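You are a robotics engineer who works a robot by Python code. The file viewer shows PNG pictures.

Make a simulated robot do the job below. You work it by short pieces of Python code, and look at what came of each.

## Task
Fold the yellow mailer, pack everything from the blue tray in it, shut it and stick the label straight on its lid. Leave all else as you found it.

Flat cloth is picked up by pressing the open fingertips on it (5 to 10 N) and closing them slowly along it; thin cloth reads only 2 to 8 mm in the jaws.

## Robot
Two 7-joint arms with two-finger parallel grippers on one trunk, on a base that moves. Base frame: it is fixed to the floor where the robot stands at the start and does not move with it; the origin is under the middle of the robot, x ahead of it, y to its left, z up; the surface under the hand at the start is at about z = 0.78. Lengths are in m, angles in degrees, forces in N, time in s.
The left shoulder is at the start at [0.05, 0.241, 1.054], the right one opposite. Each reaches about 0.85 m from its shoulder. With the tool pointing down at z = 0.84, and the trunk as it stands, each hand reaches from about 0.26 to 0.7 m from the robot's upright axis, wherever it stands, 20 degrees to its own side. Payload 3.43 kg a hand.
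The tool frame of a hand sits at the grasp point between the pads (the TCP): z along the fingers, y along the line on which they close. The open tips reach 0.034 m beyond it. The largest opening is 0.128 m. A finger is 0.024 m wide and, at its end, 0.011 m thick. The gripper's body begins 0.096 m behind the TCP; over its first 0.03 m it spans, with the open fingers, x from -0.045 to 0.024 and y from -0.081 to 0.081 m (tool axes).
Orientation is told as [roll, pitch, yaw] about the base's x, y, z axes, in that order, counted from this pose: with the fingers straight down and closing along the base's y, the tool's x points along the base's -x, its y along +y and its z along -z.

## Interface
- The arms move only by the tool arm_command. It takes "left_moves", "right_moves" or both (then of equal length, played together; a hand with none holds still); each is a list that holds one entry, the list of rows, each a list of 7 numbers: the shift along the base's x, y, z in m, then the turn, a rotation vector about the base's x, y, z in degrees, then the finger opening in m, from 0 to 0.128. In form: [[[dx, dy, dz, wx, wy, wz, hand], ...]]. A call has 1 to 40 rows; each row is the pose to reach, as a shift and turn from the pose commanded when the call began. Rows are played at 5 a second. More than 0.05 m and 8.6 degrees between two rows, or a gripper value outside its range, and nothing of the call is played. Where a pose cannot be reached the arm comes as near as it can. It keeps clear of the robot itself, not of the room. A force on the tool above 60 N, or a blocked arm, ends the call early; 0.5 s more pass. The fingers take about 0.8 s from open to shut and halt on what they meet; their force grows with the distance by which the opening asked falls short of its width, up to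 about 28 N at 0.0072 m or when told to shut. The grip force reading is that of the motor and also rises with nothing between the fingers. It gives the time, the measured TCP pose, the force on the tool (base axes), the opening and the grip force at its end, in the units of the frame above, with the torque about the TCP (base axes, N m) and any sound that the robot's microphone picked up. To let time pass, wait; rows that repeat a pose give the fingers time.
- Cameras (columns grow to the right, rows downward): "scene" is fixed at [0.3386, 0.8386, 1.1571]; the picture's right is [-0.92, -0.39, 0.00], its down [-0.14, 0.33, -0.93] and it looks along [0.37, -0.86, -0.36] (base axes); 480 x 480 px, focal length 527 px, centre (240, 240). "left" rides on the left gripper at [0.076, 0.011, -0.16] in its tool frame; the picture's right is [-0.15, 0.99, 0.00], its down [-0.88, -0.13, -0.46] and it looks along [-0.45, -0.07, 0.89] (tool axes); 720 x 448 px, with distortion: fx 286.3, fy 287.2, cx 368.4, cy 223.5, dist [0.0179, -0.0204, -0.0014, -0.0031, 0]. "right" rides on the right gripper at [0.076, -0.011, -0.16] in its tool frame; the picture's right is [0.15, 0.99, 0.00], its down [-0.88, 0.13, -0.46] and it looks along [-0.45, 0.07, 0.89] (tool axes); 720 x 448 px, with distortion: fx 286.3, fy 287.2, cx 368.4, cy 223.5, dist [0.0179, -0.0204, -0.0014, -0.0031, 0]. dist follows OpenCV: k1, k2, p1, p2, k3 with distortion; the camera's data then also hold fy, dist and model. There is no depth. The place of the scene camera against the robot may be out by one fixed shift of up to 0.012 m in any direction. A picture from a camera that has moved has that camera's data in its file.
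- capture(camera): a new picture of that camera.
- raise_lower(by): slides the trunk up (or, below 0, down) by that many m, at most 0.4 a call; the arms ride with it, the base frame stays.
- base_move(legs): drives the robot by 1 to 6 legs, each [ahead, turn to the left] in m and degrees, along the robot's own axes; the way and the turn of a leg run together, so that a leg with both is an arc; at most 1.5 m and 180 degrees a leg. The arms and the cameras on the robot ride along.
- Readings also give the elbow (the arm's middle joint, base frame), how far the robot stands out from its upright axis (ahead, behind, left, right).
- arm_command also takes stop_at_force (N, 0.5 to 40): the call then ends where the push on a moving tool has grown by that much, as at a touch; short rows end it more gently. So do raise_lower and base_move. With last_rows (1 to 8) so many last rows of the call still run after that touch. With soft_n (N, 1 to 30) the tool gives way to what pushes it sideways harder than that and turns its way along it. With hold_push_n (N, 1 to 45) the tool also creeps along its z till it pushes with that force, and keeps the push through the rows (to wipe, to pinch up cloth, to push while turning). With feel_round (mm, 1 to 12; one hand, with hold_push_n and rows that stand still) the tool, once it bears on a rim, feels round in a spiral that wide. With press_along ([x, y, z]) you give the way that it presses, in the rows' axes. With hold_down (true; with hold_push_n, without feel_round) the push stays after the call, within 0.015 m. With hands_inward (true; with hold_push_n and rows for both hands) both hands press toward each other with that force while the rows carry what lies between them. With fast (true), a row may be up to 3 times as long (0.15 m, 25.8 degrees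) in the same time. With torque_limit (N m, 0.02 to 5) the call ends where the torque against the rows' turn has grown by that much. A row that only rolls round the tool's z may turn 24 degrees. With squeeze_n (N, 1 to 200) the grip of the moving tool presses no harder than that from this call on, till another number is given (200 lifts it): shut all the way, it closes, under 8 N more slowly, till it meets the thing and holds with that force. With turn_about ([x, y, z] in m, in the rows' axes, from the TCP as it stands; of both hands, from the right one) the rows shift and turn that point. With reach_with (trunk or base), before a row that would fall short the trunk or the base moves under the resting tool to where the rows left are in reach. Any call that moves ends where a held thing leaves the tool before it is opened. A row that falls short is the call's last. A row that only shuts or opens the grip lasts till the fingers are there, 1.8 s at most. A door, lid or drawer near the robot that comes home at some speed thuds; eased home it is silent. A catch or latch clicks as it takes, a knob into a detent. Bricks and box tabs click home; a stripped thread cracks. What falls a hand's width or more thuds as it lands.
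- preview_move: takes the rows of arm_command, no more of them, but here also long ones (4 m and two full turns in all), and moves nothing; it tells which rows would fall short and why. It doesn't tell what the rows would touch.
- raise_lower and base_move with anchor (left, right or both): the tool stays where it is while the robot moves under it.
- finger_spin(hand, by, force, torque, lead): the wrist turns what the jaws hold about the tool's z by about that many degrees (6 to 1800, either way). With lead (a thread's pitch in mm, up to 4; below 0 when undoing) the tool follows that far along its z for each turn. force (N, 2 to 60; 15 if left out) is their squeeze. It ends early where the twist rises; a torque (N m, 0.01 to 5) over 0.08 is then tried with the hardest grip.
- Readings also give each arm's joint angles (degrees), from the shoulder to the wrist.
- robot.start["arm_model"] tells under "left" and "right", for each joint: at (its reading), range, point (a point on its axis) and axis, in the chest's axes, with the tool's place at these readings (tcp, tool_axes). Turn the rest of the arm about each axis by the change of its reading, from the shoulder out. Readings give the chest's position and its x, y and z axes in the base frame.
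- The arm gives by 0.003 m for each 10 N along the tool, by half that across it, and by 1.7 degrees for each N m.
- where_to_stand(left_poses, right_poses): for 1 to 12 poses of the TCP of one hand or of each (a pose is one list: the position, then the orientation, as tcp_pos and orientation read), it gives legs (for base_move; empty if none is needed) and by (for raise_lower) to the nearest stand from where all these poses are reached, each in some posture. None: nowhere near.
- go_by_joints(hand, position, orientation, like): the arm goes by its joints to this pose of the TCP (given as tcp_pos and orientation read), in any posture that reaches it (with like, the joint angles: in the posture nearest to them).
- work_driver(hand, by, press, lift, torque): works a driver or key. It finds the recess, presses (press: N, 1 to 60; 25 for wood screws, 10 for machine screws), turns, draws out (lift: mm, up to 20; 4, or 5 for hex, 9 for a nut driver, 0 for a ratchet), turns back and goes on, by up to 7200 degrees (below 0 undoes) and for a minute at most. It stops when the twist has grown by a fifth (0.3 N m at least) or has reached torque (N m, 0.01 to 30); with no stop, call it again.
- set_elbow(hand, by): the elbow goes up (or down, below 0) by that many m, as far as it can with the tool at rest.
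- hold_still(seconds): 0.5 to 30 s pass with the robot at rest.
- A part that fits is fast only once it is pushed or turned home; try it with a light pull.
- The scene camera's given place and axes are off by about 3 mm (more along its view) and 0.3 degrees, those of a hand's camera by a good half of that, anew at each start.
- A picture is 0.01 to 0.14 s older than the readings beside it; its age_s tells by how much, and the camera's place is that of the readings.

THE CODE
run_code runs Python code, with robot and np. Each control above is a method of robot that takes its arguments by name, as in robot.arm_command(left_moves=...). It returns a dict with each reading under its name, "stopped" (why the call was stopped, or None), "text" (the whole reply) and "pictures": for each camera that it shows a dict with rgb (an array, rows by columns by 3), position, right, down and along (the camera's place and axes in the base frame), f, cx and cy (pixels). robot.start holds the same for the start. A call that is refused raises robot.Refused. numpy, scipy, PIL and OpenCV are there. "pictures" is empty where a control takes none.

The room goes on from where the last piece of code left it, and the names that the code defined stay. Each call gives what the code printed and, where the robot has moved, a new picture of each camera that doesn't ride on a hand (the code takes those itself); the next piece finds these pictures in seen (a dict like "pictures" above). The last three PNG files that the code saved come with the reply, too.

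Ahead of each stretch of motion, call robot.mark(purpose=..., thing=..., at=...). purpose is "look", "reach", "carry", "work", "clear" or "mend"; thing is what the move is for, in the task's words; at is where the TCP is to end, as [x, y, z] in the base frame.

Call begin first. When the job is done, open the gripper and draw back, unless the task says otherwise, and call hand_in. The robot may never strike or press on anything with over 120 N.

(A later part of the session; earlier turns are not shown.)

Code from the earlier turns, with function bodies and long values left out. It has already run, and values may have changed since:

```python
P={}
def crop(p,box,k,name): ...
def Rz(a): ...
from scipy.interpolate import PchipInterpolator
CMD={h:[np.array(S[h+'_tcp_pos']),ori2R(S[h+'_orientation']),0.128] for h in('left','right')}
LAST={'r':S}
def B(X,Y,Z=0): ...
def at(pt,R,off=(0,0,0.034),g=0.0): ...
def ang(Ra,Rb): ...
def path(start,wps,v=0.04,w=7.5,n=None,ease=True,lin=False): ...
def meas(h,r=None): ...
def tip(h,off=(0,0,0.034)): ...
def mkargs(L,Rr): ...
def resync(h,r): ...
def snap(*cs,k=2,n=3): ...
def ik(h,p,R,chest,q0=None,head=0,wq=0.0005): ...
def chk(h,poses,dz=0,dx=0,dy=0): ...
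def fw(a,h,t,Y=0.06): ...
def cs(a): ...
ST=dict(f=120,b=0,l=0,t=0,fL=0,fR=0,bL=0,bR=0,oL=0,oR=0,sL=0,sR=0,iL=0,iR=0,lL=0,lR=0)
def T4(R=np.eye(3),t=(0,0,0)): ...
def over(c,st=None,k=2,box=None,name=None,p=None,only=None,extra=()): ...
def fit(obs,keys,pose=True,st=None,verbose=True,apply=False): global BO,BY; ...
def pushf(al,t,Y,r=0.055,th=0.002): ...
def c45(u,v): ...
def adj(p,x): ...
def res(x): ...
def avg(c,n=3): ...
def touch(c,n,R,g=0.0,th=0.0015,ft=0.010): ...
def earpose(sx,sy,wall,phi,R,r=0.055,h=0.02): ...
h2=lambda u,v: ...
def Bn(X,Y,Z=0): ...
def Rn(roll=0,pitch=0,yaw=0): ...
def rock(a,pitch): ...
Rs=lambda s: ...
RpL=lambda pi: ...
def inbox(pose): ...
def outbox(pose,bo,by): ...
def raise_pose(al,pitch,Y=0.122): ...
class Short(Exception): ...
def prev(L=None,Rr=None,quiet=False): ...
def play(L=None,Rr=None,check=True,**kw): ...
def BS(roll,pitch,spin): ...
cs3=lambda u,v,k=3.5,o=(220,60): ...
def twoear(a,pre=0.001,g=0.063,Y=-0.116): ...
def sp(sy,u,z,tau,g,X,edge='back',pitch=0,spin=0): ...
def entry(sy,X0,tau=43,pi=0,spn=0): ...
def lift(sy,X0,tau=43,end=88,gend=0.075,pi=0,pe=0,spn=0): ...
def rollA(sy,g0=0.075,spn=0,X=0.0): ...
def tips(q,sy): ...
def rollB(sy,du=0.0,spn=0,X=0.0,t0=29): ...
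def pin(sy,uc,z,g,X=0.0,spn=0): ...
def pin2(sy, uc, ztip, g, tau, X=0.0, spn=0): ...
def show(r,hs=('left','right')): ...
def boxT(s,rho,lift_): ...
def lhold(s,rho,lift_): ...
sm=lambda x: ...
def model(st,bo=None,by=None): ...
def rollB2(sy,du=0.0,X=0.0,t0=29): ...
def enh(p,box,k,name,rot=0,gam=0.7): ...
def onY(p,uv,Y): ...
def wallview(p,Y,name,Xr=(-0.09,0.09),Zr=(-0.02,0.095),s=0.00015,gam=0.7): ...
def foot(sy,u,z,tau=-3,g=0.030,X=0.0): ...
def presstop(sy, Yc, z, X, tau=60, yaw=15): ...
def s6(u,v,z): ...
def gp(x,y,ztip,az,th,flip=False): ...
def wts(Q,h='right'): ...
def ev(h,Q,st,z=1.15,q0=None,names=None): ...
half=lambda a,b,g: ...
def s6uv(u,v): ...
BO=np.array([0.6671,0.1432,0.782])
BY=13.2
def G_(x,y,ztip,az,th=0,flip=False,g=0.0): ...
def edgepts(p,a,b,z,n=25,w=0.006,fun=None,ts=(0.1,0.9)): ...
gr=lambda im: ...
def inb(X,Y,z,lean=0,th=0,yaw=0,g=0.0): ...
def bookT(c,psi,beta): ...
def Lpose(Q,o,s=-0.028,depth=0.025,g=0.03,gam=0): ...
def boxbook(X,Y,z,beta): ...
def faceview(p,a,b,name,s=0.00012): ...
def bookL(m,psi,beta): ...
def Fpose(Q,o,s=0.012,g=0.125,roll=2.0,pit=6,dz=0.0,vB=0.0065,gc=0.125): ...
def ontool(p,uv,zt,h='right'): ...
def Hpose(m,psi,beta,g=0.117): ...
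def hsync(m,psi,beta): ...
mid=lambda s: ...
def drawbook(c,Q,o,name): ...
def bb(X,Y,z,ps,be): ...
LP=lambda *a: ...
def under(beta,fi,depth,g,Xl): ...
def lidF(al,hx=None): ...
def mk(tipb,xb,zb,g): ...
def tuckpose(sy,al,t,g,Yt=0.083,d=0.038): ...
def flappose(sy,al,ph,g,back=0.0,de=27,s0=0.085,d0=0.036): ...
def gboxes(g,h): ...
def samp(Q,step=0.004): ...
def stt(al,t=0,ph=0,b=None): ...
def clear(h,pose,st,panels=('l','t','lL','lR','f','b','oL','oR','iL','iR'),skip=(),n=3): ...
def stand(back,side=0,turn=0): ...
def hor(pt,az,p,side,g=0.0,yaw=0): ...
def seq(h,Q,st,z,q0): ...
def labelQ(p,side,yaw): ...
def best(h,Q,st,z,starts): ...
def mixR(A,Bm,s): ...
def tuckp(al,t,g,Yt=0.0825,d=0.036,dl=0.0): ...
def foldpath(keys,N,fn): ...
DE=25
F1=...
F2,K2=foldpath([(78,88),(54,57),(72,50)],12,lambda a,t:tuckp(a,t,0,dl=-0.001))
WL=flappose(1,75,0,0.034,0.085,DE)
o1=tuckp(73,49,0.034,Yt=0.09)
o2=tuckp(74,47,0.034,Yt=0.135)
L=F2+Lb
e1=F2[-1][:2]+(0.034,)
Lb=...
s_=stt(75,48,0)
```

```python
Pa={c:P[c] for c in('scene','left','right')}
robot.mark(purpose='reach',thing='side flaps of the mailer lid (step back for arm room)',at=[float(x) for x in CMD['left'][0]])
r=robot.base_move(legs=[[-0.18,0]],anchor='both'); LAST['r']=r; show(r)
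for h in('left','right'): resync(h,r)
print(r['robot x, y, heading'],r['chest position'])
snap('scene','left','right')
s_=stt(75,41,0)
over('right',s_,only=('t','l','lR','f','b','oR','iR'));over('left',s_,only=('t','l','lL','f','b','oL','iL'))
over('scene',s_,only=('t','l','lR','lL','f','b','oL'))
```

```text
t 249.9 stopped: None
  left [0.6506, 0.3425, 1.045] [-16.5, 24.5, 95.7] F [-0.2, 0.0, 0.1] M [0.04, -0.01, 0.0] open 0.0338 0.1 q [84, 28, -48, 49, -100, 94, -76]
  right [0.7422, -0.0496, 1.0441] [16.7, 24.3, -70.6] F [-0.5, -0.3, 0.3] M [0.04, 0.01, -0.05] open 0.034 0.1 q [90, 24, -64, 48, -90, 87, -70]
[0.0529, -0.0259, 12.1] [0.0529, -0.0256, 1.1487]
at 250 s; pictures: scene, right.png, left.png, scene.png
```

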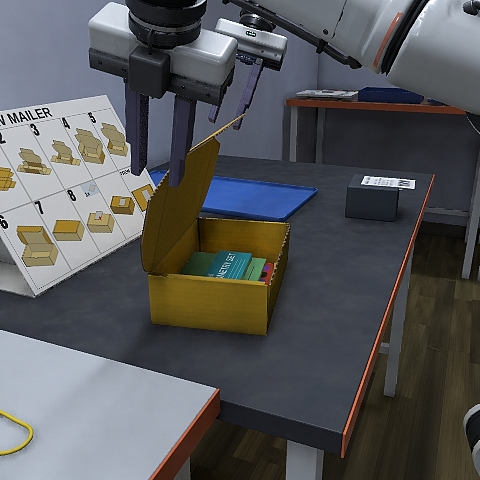

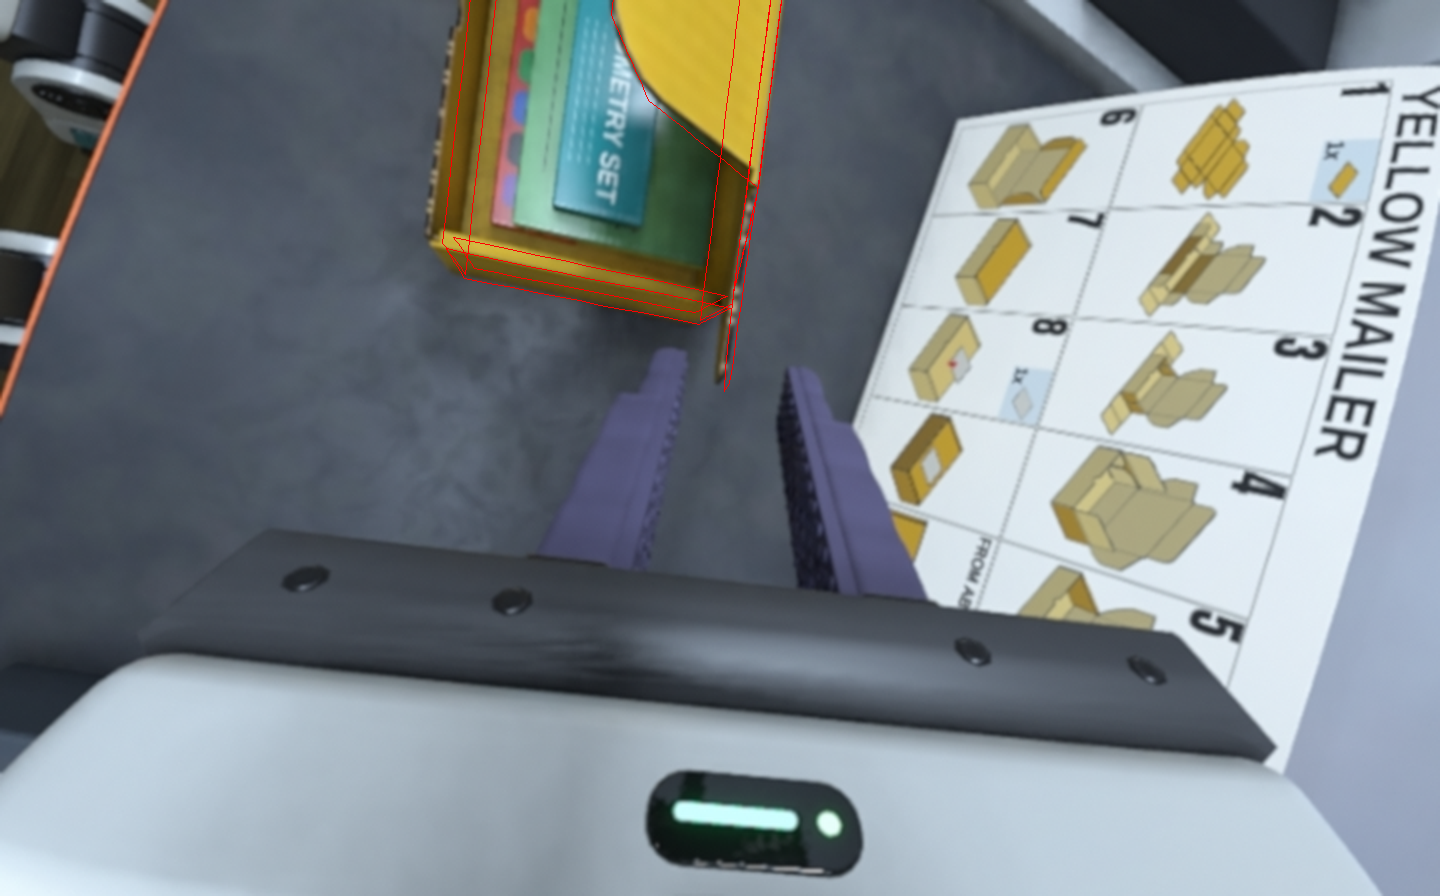

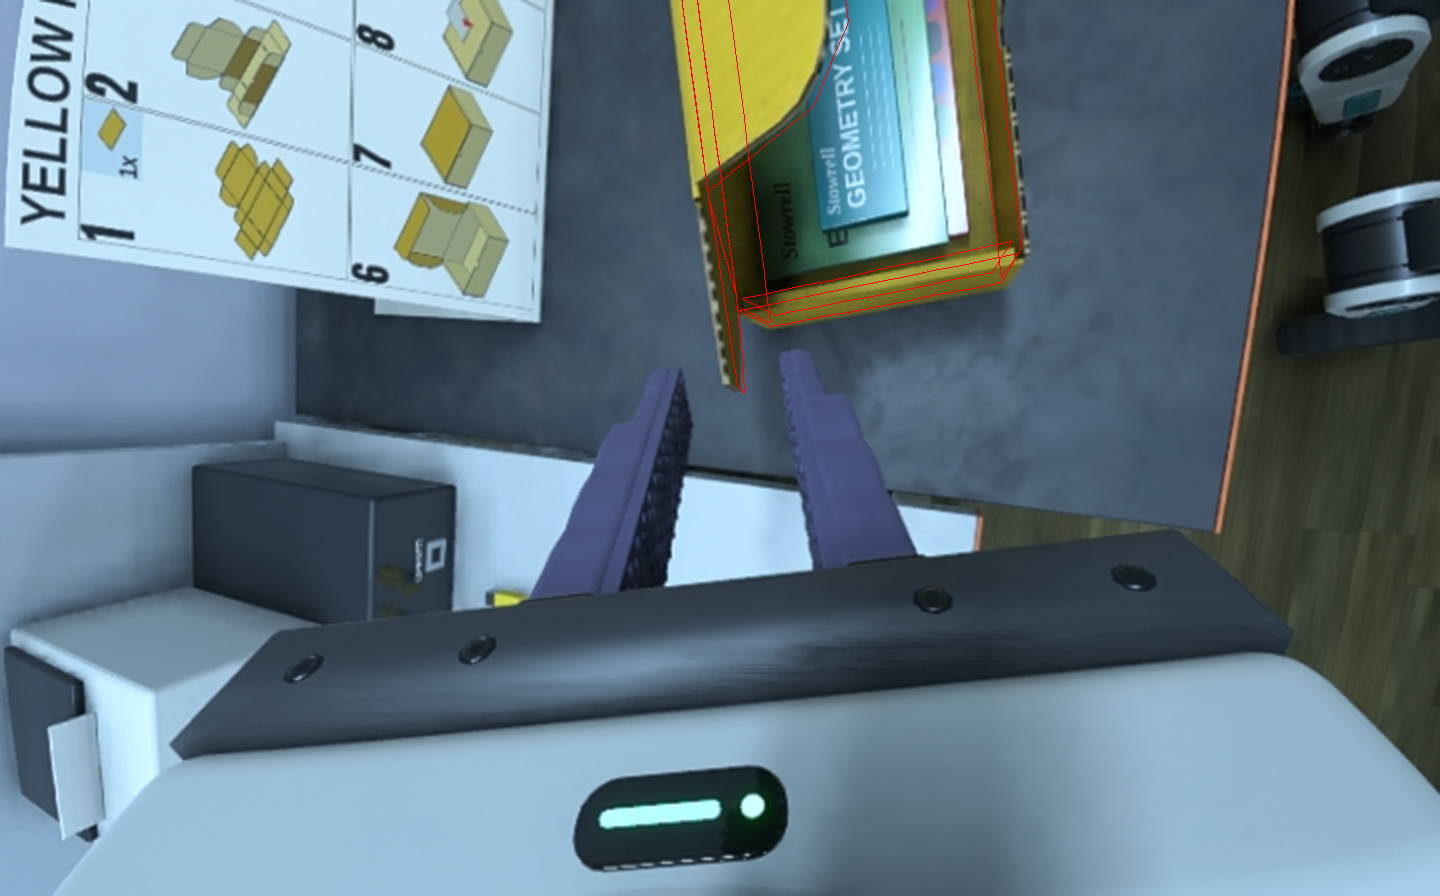

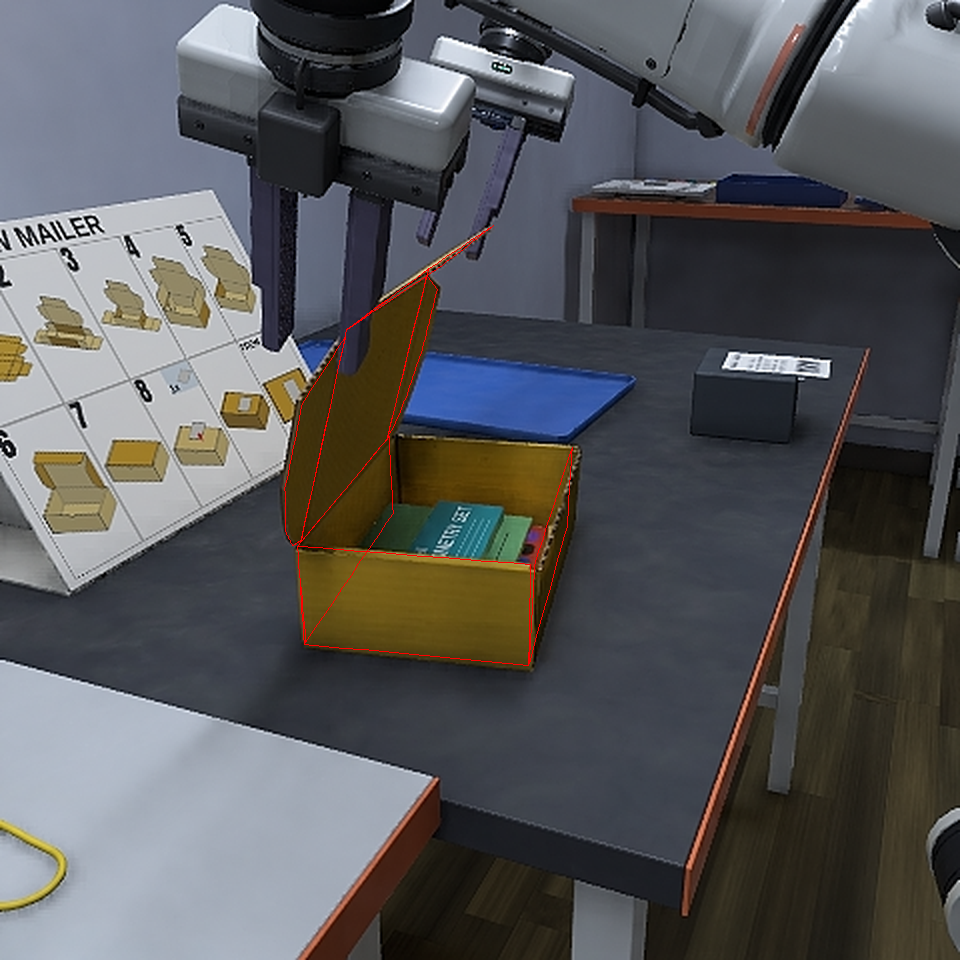

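```python
STN=tuple(r['robot x, y, heading']); CH=list(r['chest position'])
def corr(p,h):
    q=dict(p); R=meas(h)[1]; q['position']=np.array(p['position'])+R@({'right':[-0.002,0.0035,0],'left':[-0.001,0.002,0]}[h]); return q
Pl=corr(P['left'],'left'); Pr=corr(P['right'],'right'); Ps=P['scene']
over('right',s_,k=5,box=(200,0,400,210),p=Pr,name='a.png',only=('t','l','lR','f','b','oR','iR'))
over('left',s_,k=5,box=(330,0,530,210),p=Pl,name='b.png',only=('t','l','lL','f','b','oL','iL'))
over('scene',s_,k=5,box=(120,130,320,350),p=Ps,name='c.png',only=('t','l','lR','lL','f','b','oL'))
```

```text
at 250 s; pictures: a.png, b.png, c.png
```

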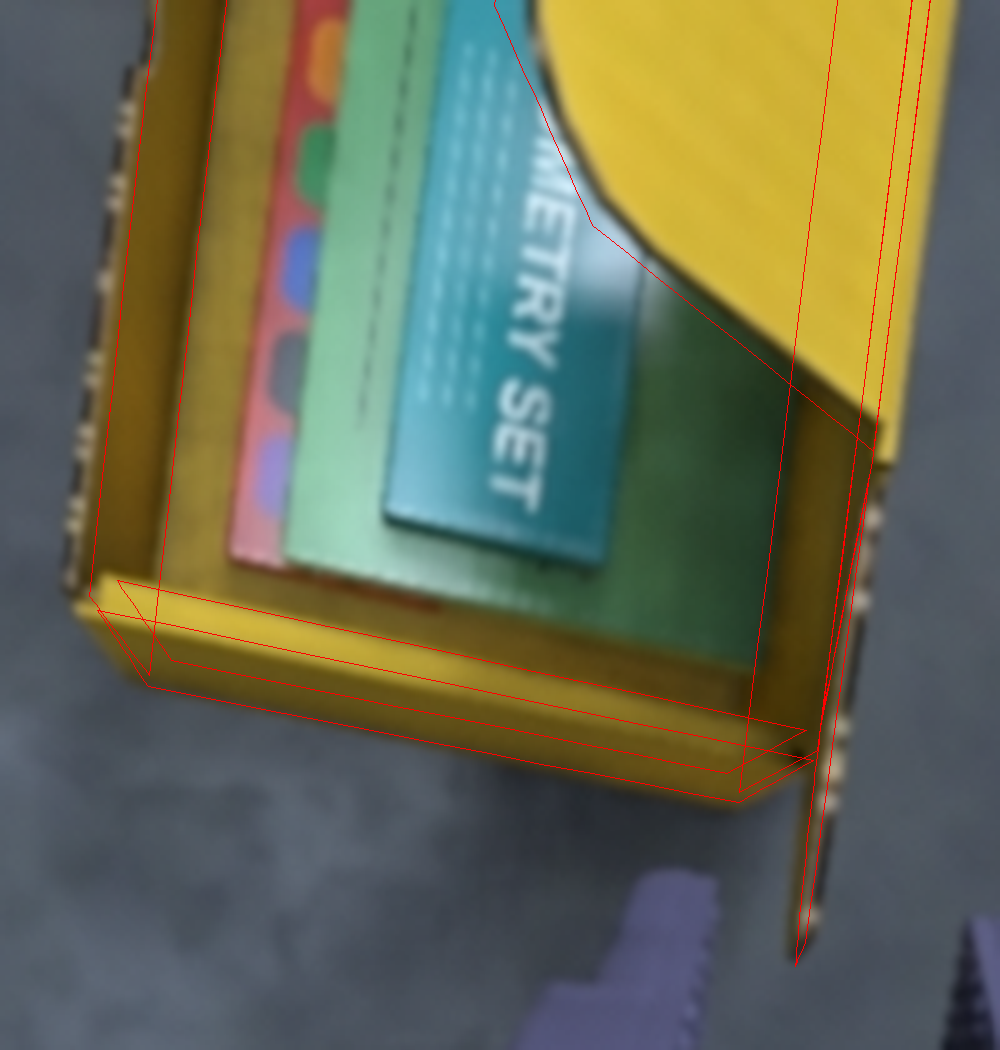

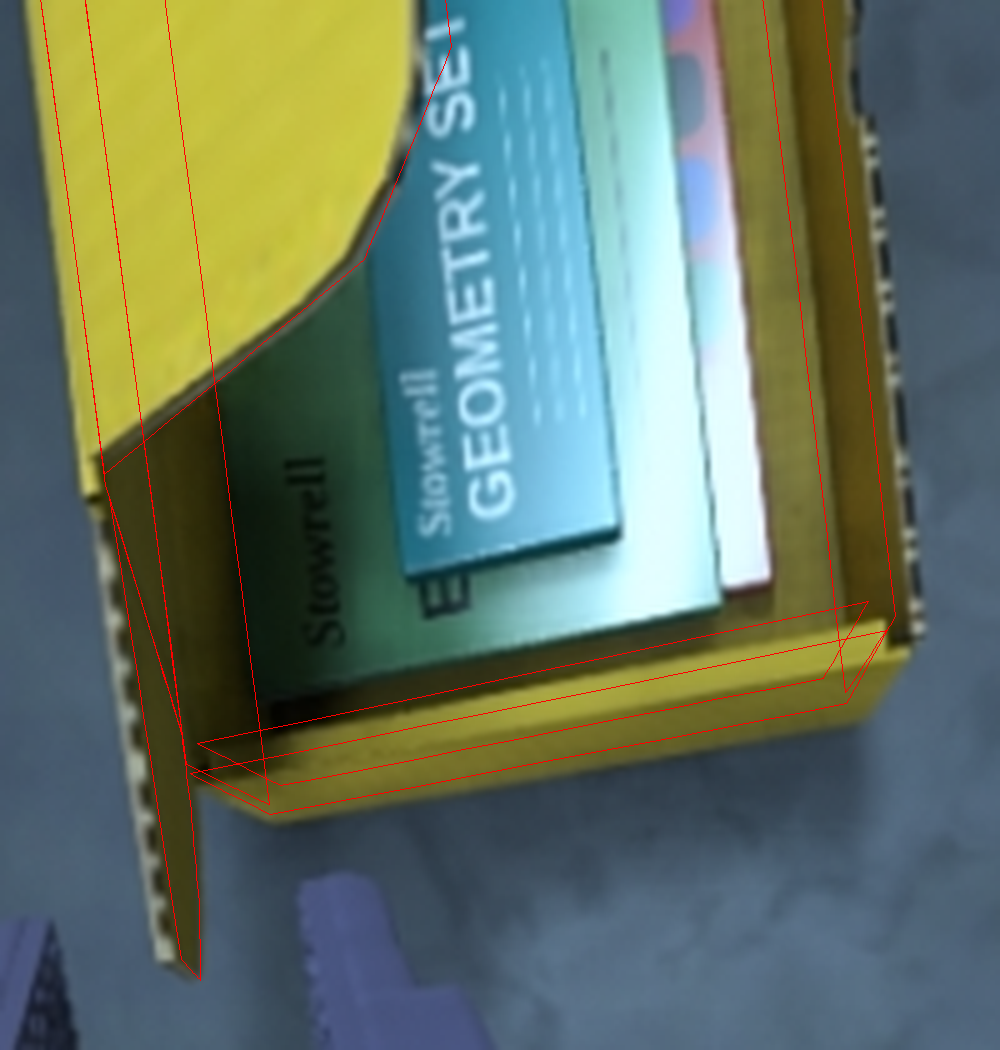

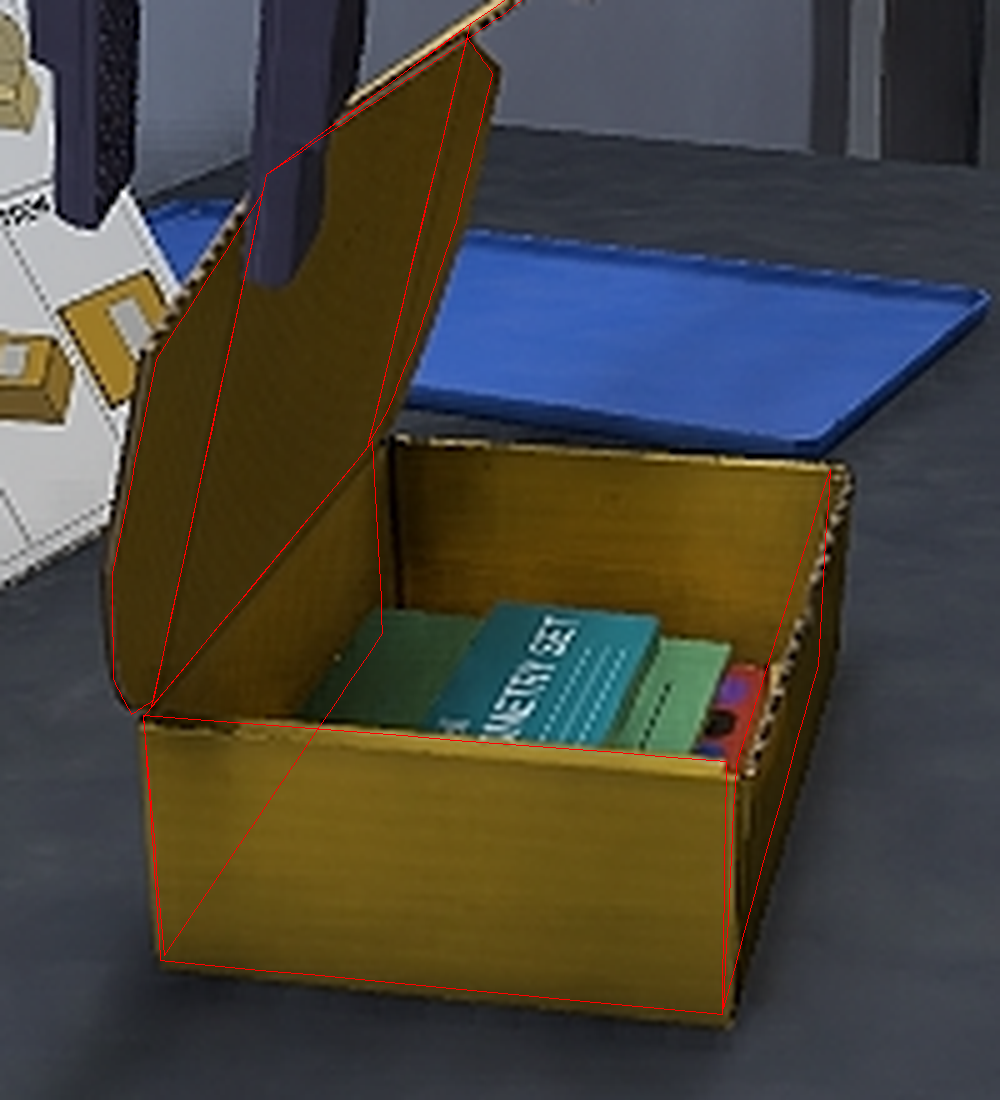

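```python
obs=[(Pr,'f',(2,3),(450,44)),(Pr,'f',(2,3),(428.8,232)),(Pr,'oR',3,(431.5,243)),(Pr,'oR',0,(457,271)),(Pr,'oR',1,(696,321)),(Pr,'lR',4,(723.2,376)),(Pr,'lR',5,(751.2,190)),
(Pl,'f',(2,3),(1008,60)),(Pl,'f',(2,3),(1026.8,252)),(Pl,'oL',3,(1023,260.5)),(Pl,'oL',0,(1004,285.5)),(Pl,'oL',1,(770,328)),(Pl,'lL',4,(725.2,384)),(Pl,'lL',5,(699.2,204)),
(Ps,'oL',0,(533,668)),(Ps,'oL',1,(305,645)),(Ps,'f',(2,3),(540,566)),(Ps,'f',(2,3),(577.2,450))]
a_,bo_,by_=fit(obs,['f','b','l'],st=s_)
print(Rz(BY).T@(bo_-BO), 180-a_['b']-a_['l'])
```

```text
{'f': np.float64(87.0), 'b': np.float64(85.0), 'l': np.float64(20.3)} [0.6622 0.1402 0.782 ] 12.3 res [-1. -2.  2. -3. -2.  0. -4. -2.  2. -1. -0. -1.  2.  0. -4. -6. -2. -2.
  1. -2.  2.  3. -0.  0. -2. -1.  1.  0. -0.  0.]
[-0.00245578  0.00117539  0.        ] 74.6384651473557
at 250 s; pictures: none, as the robot has not moved
```

```python
ST.update(a_); BO=bo_; BY=by_; ST['t']=41
HX=0.088
def lidF(al,hx=None):
    if hx is None: hx=HX
    return np.array([hx,0,0.0753]),np.array([-cs(al)[0],0,cs(al)[1]]),np.array([-cs(al)[1],0,-cs(al)[0]])
def stt(al,t=0,ph=0,b=85):
    s=dict(ST); s.update(b=b,l=180-b-al,t=t,lL=ph,lR=ph); return s
DE=19; S0=0.088; D0=0.036
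def fp(sy,al,ph,g,back=0): return flappose(sy,al,ph,g,back,DE,S0,D0)
for (al,ph,bk) in ((74.6,0,0),(83,28,0),(85,65,0),(83,101,0),(68,101,0),(45,96,0),(45,93,0.06)):
    print(al,ph,bk,clear('left',fp(1,al,ph,0.003 if bk==0 else 0.018,bk),stt(al,43,ph),skip=(('lL','tip'),('lL','fin'))))
def fold2(keys,N=None):
    K=np.array(keys,float); s=np.r_[0,np.cumsum(np.hypot(np.diff(K[:,0]),np.diff(K[:,1]))/7.0)]
    f=PchipInterpolator(s,K); N=N or int(np.ceil(s[-1]))+1
    wt=np.ones(N); wt[0]=wt[-1]=0.5; return [f(min(x,s[-1])) for x in np.cumsum(wt)/wt.sum()*s[-1]]
KK=fold2([(74.6,0),(82.5,26),(85,62),(83,96),(74,101),(60,99),(44,95)])
print(np.round(KK).astype(int).tolist())
A={}
for h,sy in(('left',1),('right',-1)):
    A[h]=path(CMD[h],[fp(sy,74.6,0,0.028,0.05)+(0.025,),fp(sy,74.6,0,0.02)+(0.02,)],n=6)+[fp(sy,a,p,0) for a,p in KK]+[fp(sy,44,93,0.018,b) for b in(0.02,0.04,0.06)]
prev(A['left'],A['right'])
```

```text
74.6 0 0 [(25.2, 'l', 'tip+'), (25.2, 'l', 'tip-'), (38.4, 'l', 'fin+')]
83 28 0 [(25.3, 'l', 'tip+'), (25.3, 'l', 'tip-'), (38.4, 'l', 'fin+')]
85 65 0 [(20.8, 't', 'rail'), (23.2, 't', 'body'), (25.3, 'l', 'tip+')]
83 101 0 [(5.5, 't', 'rail'), (12.1, 't', 'fin+'), (15.0, 't', 'body')]
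68 101 0 [(5.6, 't', 'rail'), (12.1, 't', 'fin+'), (15.0, 't', 'body')]
45 96 0 [(7.7, 't', 'rail'), (14.4, 't', 'fin+'), (16.9, 't', 'body')]
45 93 0.06 [(15.0, 't', 'fin+'), (22.0, 't', 'tip+'), (24.9, 't', 'fin-')]
[[76, 3], [78, 10], [81, 16], [82, 23], [83, 30], [84, 37], [84, 44], [85, 51], [85, 57], [85, 64], [85, 72], [85, 80], [84, 87], [83, 93], [82, 98], [74, 101], [68, 100], [61, 99], [54, 98], [47, 96], [44, 95]]
30 rows: every row is in reach
at 250 s; pictures: scene
```

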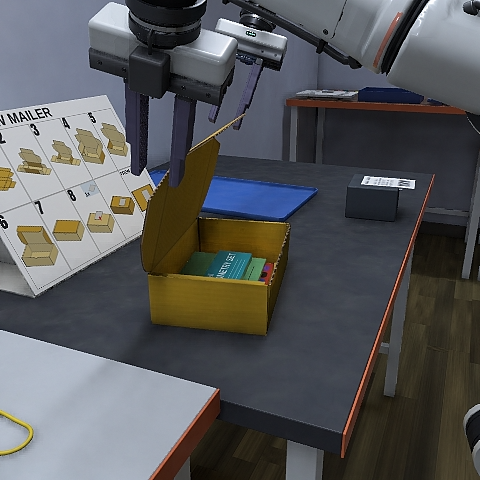

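```python
DE=22
K1=fold2([(74.6,0),(82.5,26),(85,62),(83,92),(79,100)]); K2=fold2([(79,100),(62,99),(45,95)])
A={};Bq={}
for h,sy in(('left',1),('right',-1)):
    A[h]=path(CMD[h],[fp(sy,74.6,0,0.028,0.05)+(0.025,),fp(sy,74.6,0,0.016)+(0.02,)],n=6)+[fp(sy,74.6,0,0)]+[fp(sy,a,p,0) for a,p in K1]
    Bq[h]=[fp(sy,a,p,0) for a,p in K2]+[fp(sy,45,93,0.018,b) for b in(0.02,0.04,0.06)]
print(clear('left',fp(1,79,100,0.003),stt(79,43,100),skip=(('lL','tip'),('lL','fin'))))
ok=prev(A['left']+Bq['left'],A['right']+Bq['right'])
if ok:
    robot.mark(purpose='work',thing='fold in both side flaps of the mailer lid',at=[float(x) for x in A['left'][-1][0]])
    r=play(A['left'],A['right'])
    snap('scene','left','right')
    over('scene',stt(79,41,100),only=('t','l','lR','lL','f','b','oL'))
```

```text
[(7.1, 't', 'rail'), (16.5, 't', 'body'), (18.8, 't', 'fin+')]
32 rows: every row is in reach
t 255.7 stopped: None
  left [0.6564, 0.2473, 0.9653] [2.2, 32.8, -156.7] F [0.4, 2.1, -0.6] M [-0.07, 0.18, 0.0] open 0.0018 27.9 q [71, 21, -58, 82, -140, 93, 57]
  right [0.7035, 0.0412, 0.9661] [-2.4, 33.0, -178.5] F [-0.1, -0.6, 0.8] M [0.02, -0.15, -0.02] open 0.0022 27.9 q [84, 15, -78, 76, -128, 85, 68]
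at 256 s; pictures: scene, left.png, right.png, scene.png
```

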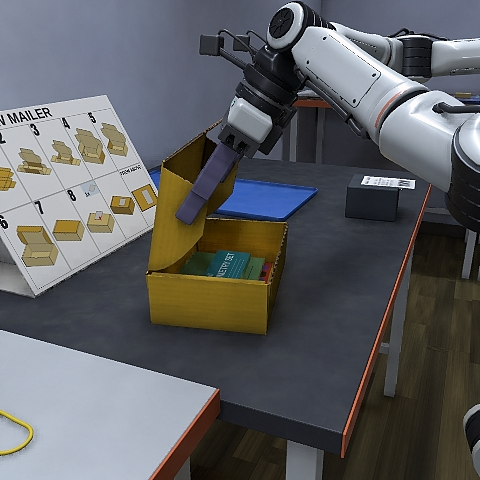

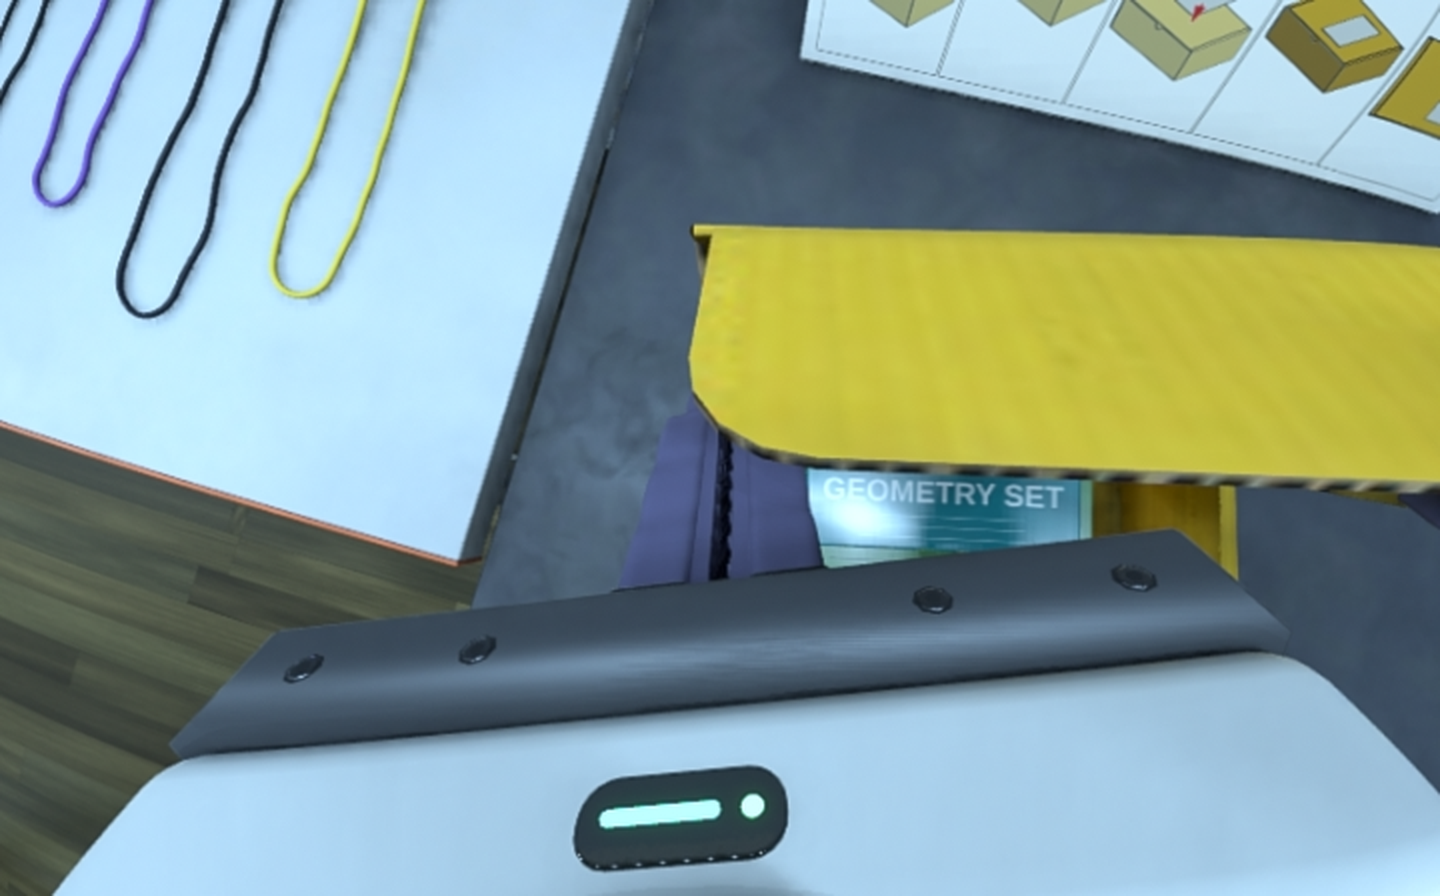

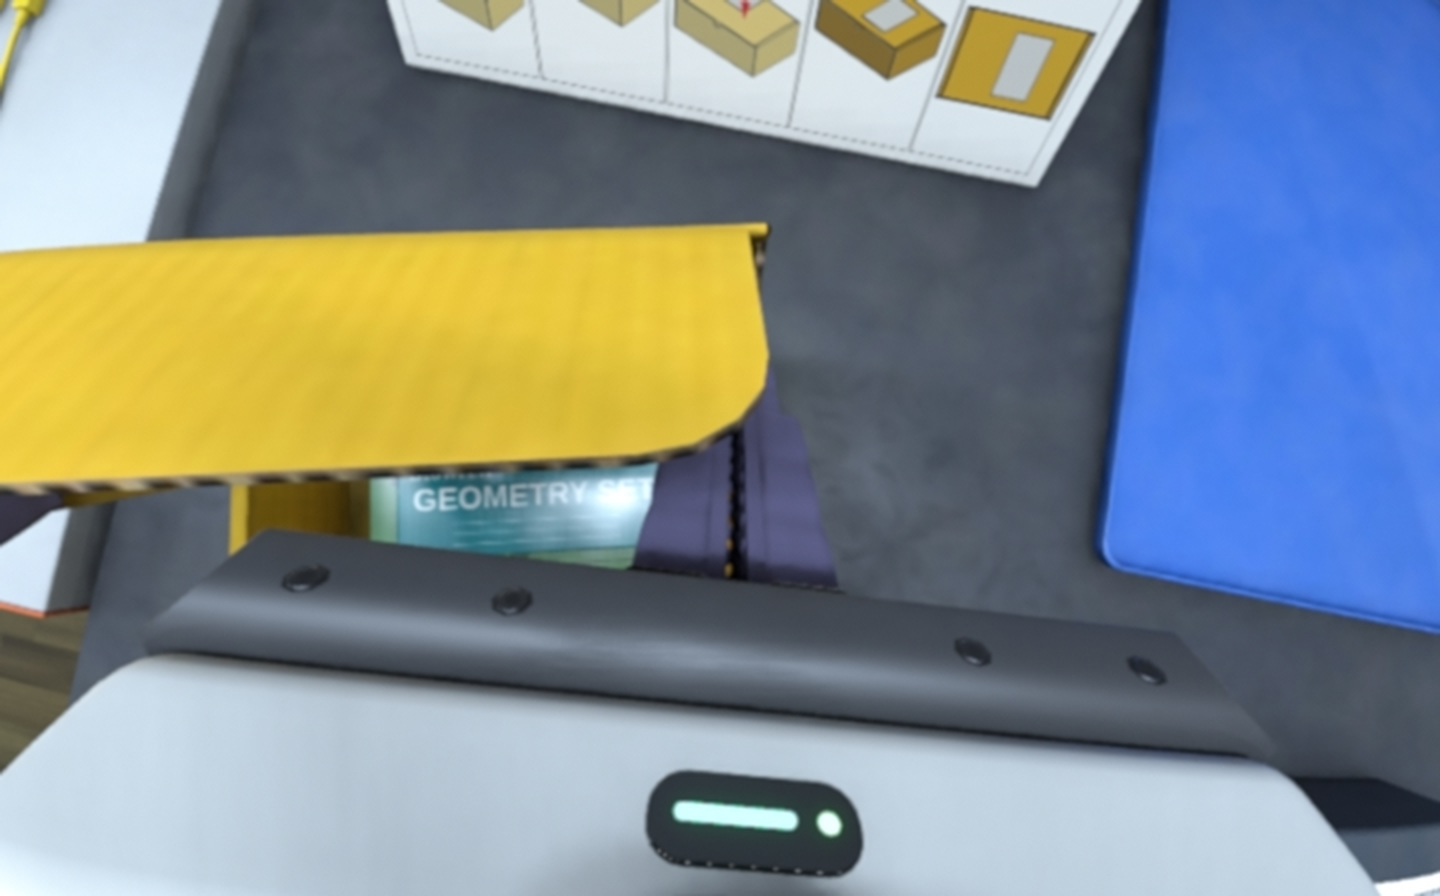

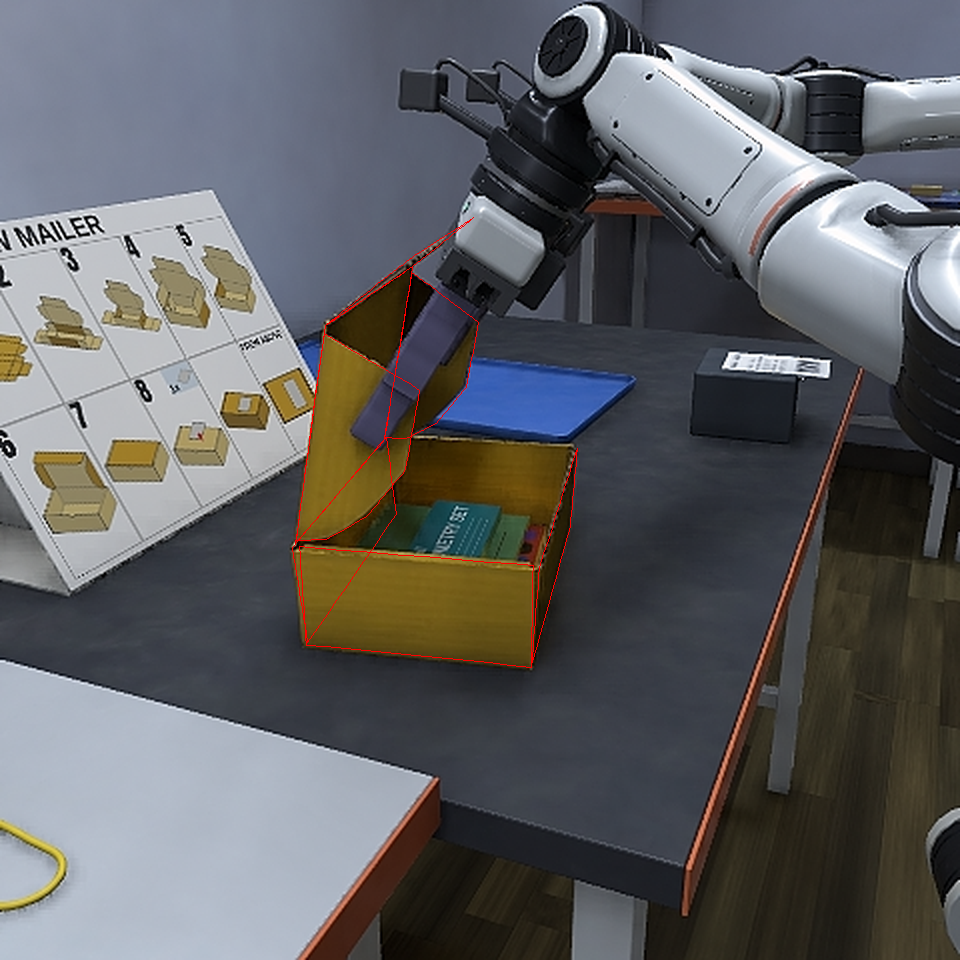

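```python
K2=fold2([(79,100),(62,99.5),(45,95)],8)
robot.mark(purpose='work',thing='lower the mailer lid with its side flaps inside',at=[float(x) for x in fp(1,45,95,0)[0]])
r=play([fp(1,a,p,0) for a,p in K2],[fp(-1,a,p,0) for a,p in K2])
snap('left','right'); P['scene']=avg('scene',3)
crop(P['scene'],(120,130,340,350),4.5,'scene.png')
```

```text
t 258.0 stopped: None
  left [0.6072, 0.2417, 0.9065] [8.6, 66.3, -156.0] F [-1.3, 0.7, 0.2] M [0.19, -0.68, -0.06] open 0.0018 28.1 q [111, 15, -147, 111, -164, 68, 144]
  right [0.6543, 0.0259, 0.908] [-9.2, 66.5, -179.4] F [-0.5, -2.2, 2.1] M [-0.1, 0.6, 0.02] open 0.0022 28.3 q [96, 17, -126, 105, -164, 76, 126]
at 258 s; pictures: scene, left.png, right.png, scene.png
```

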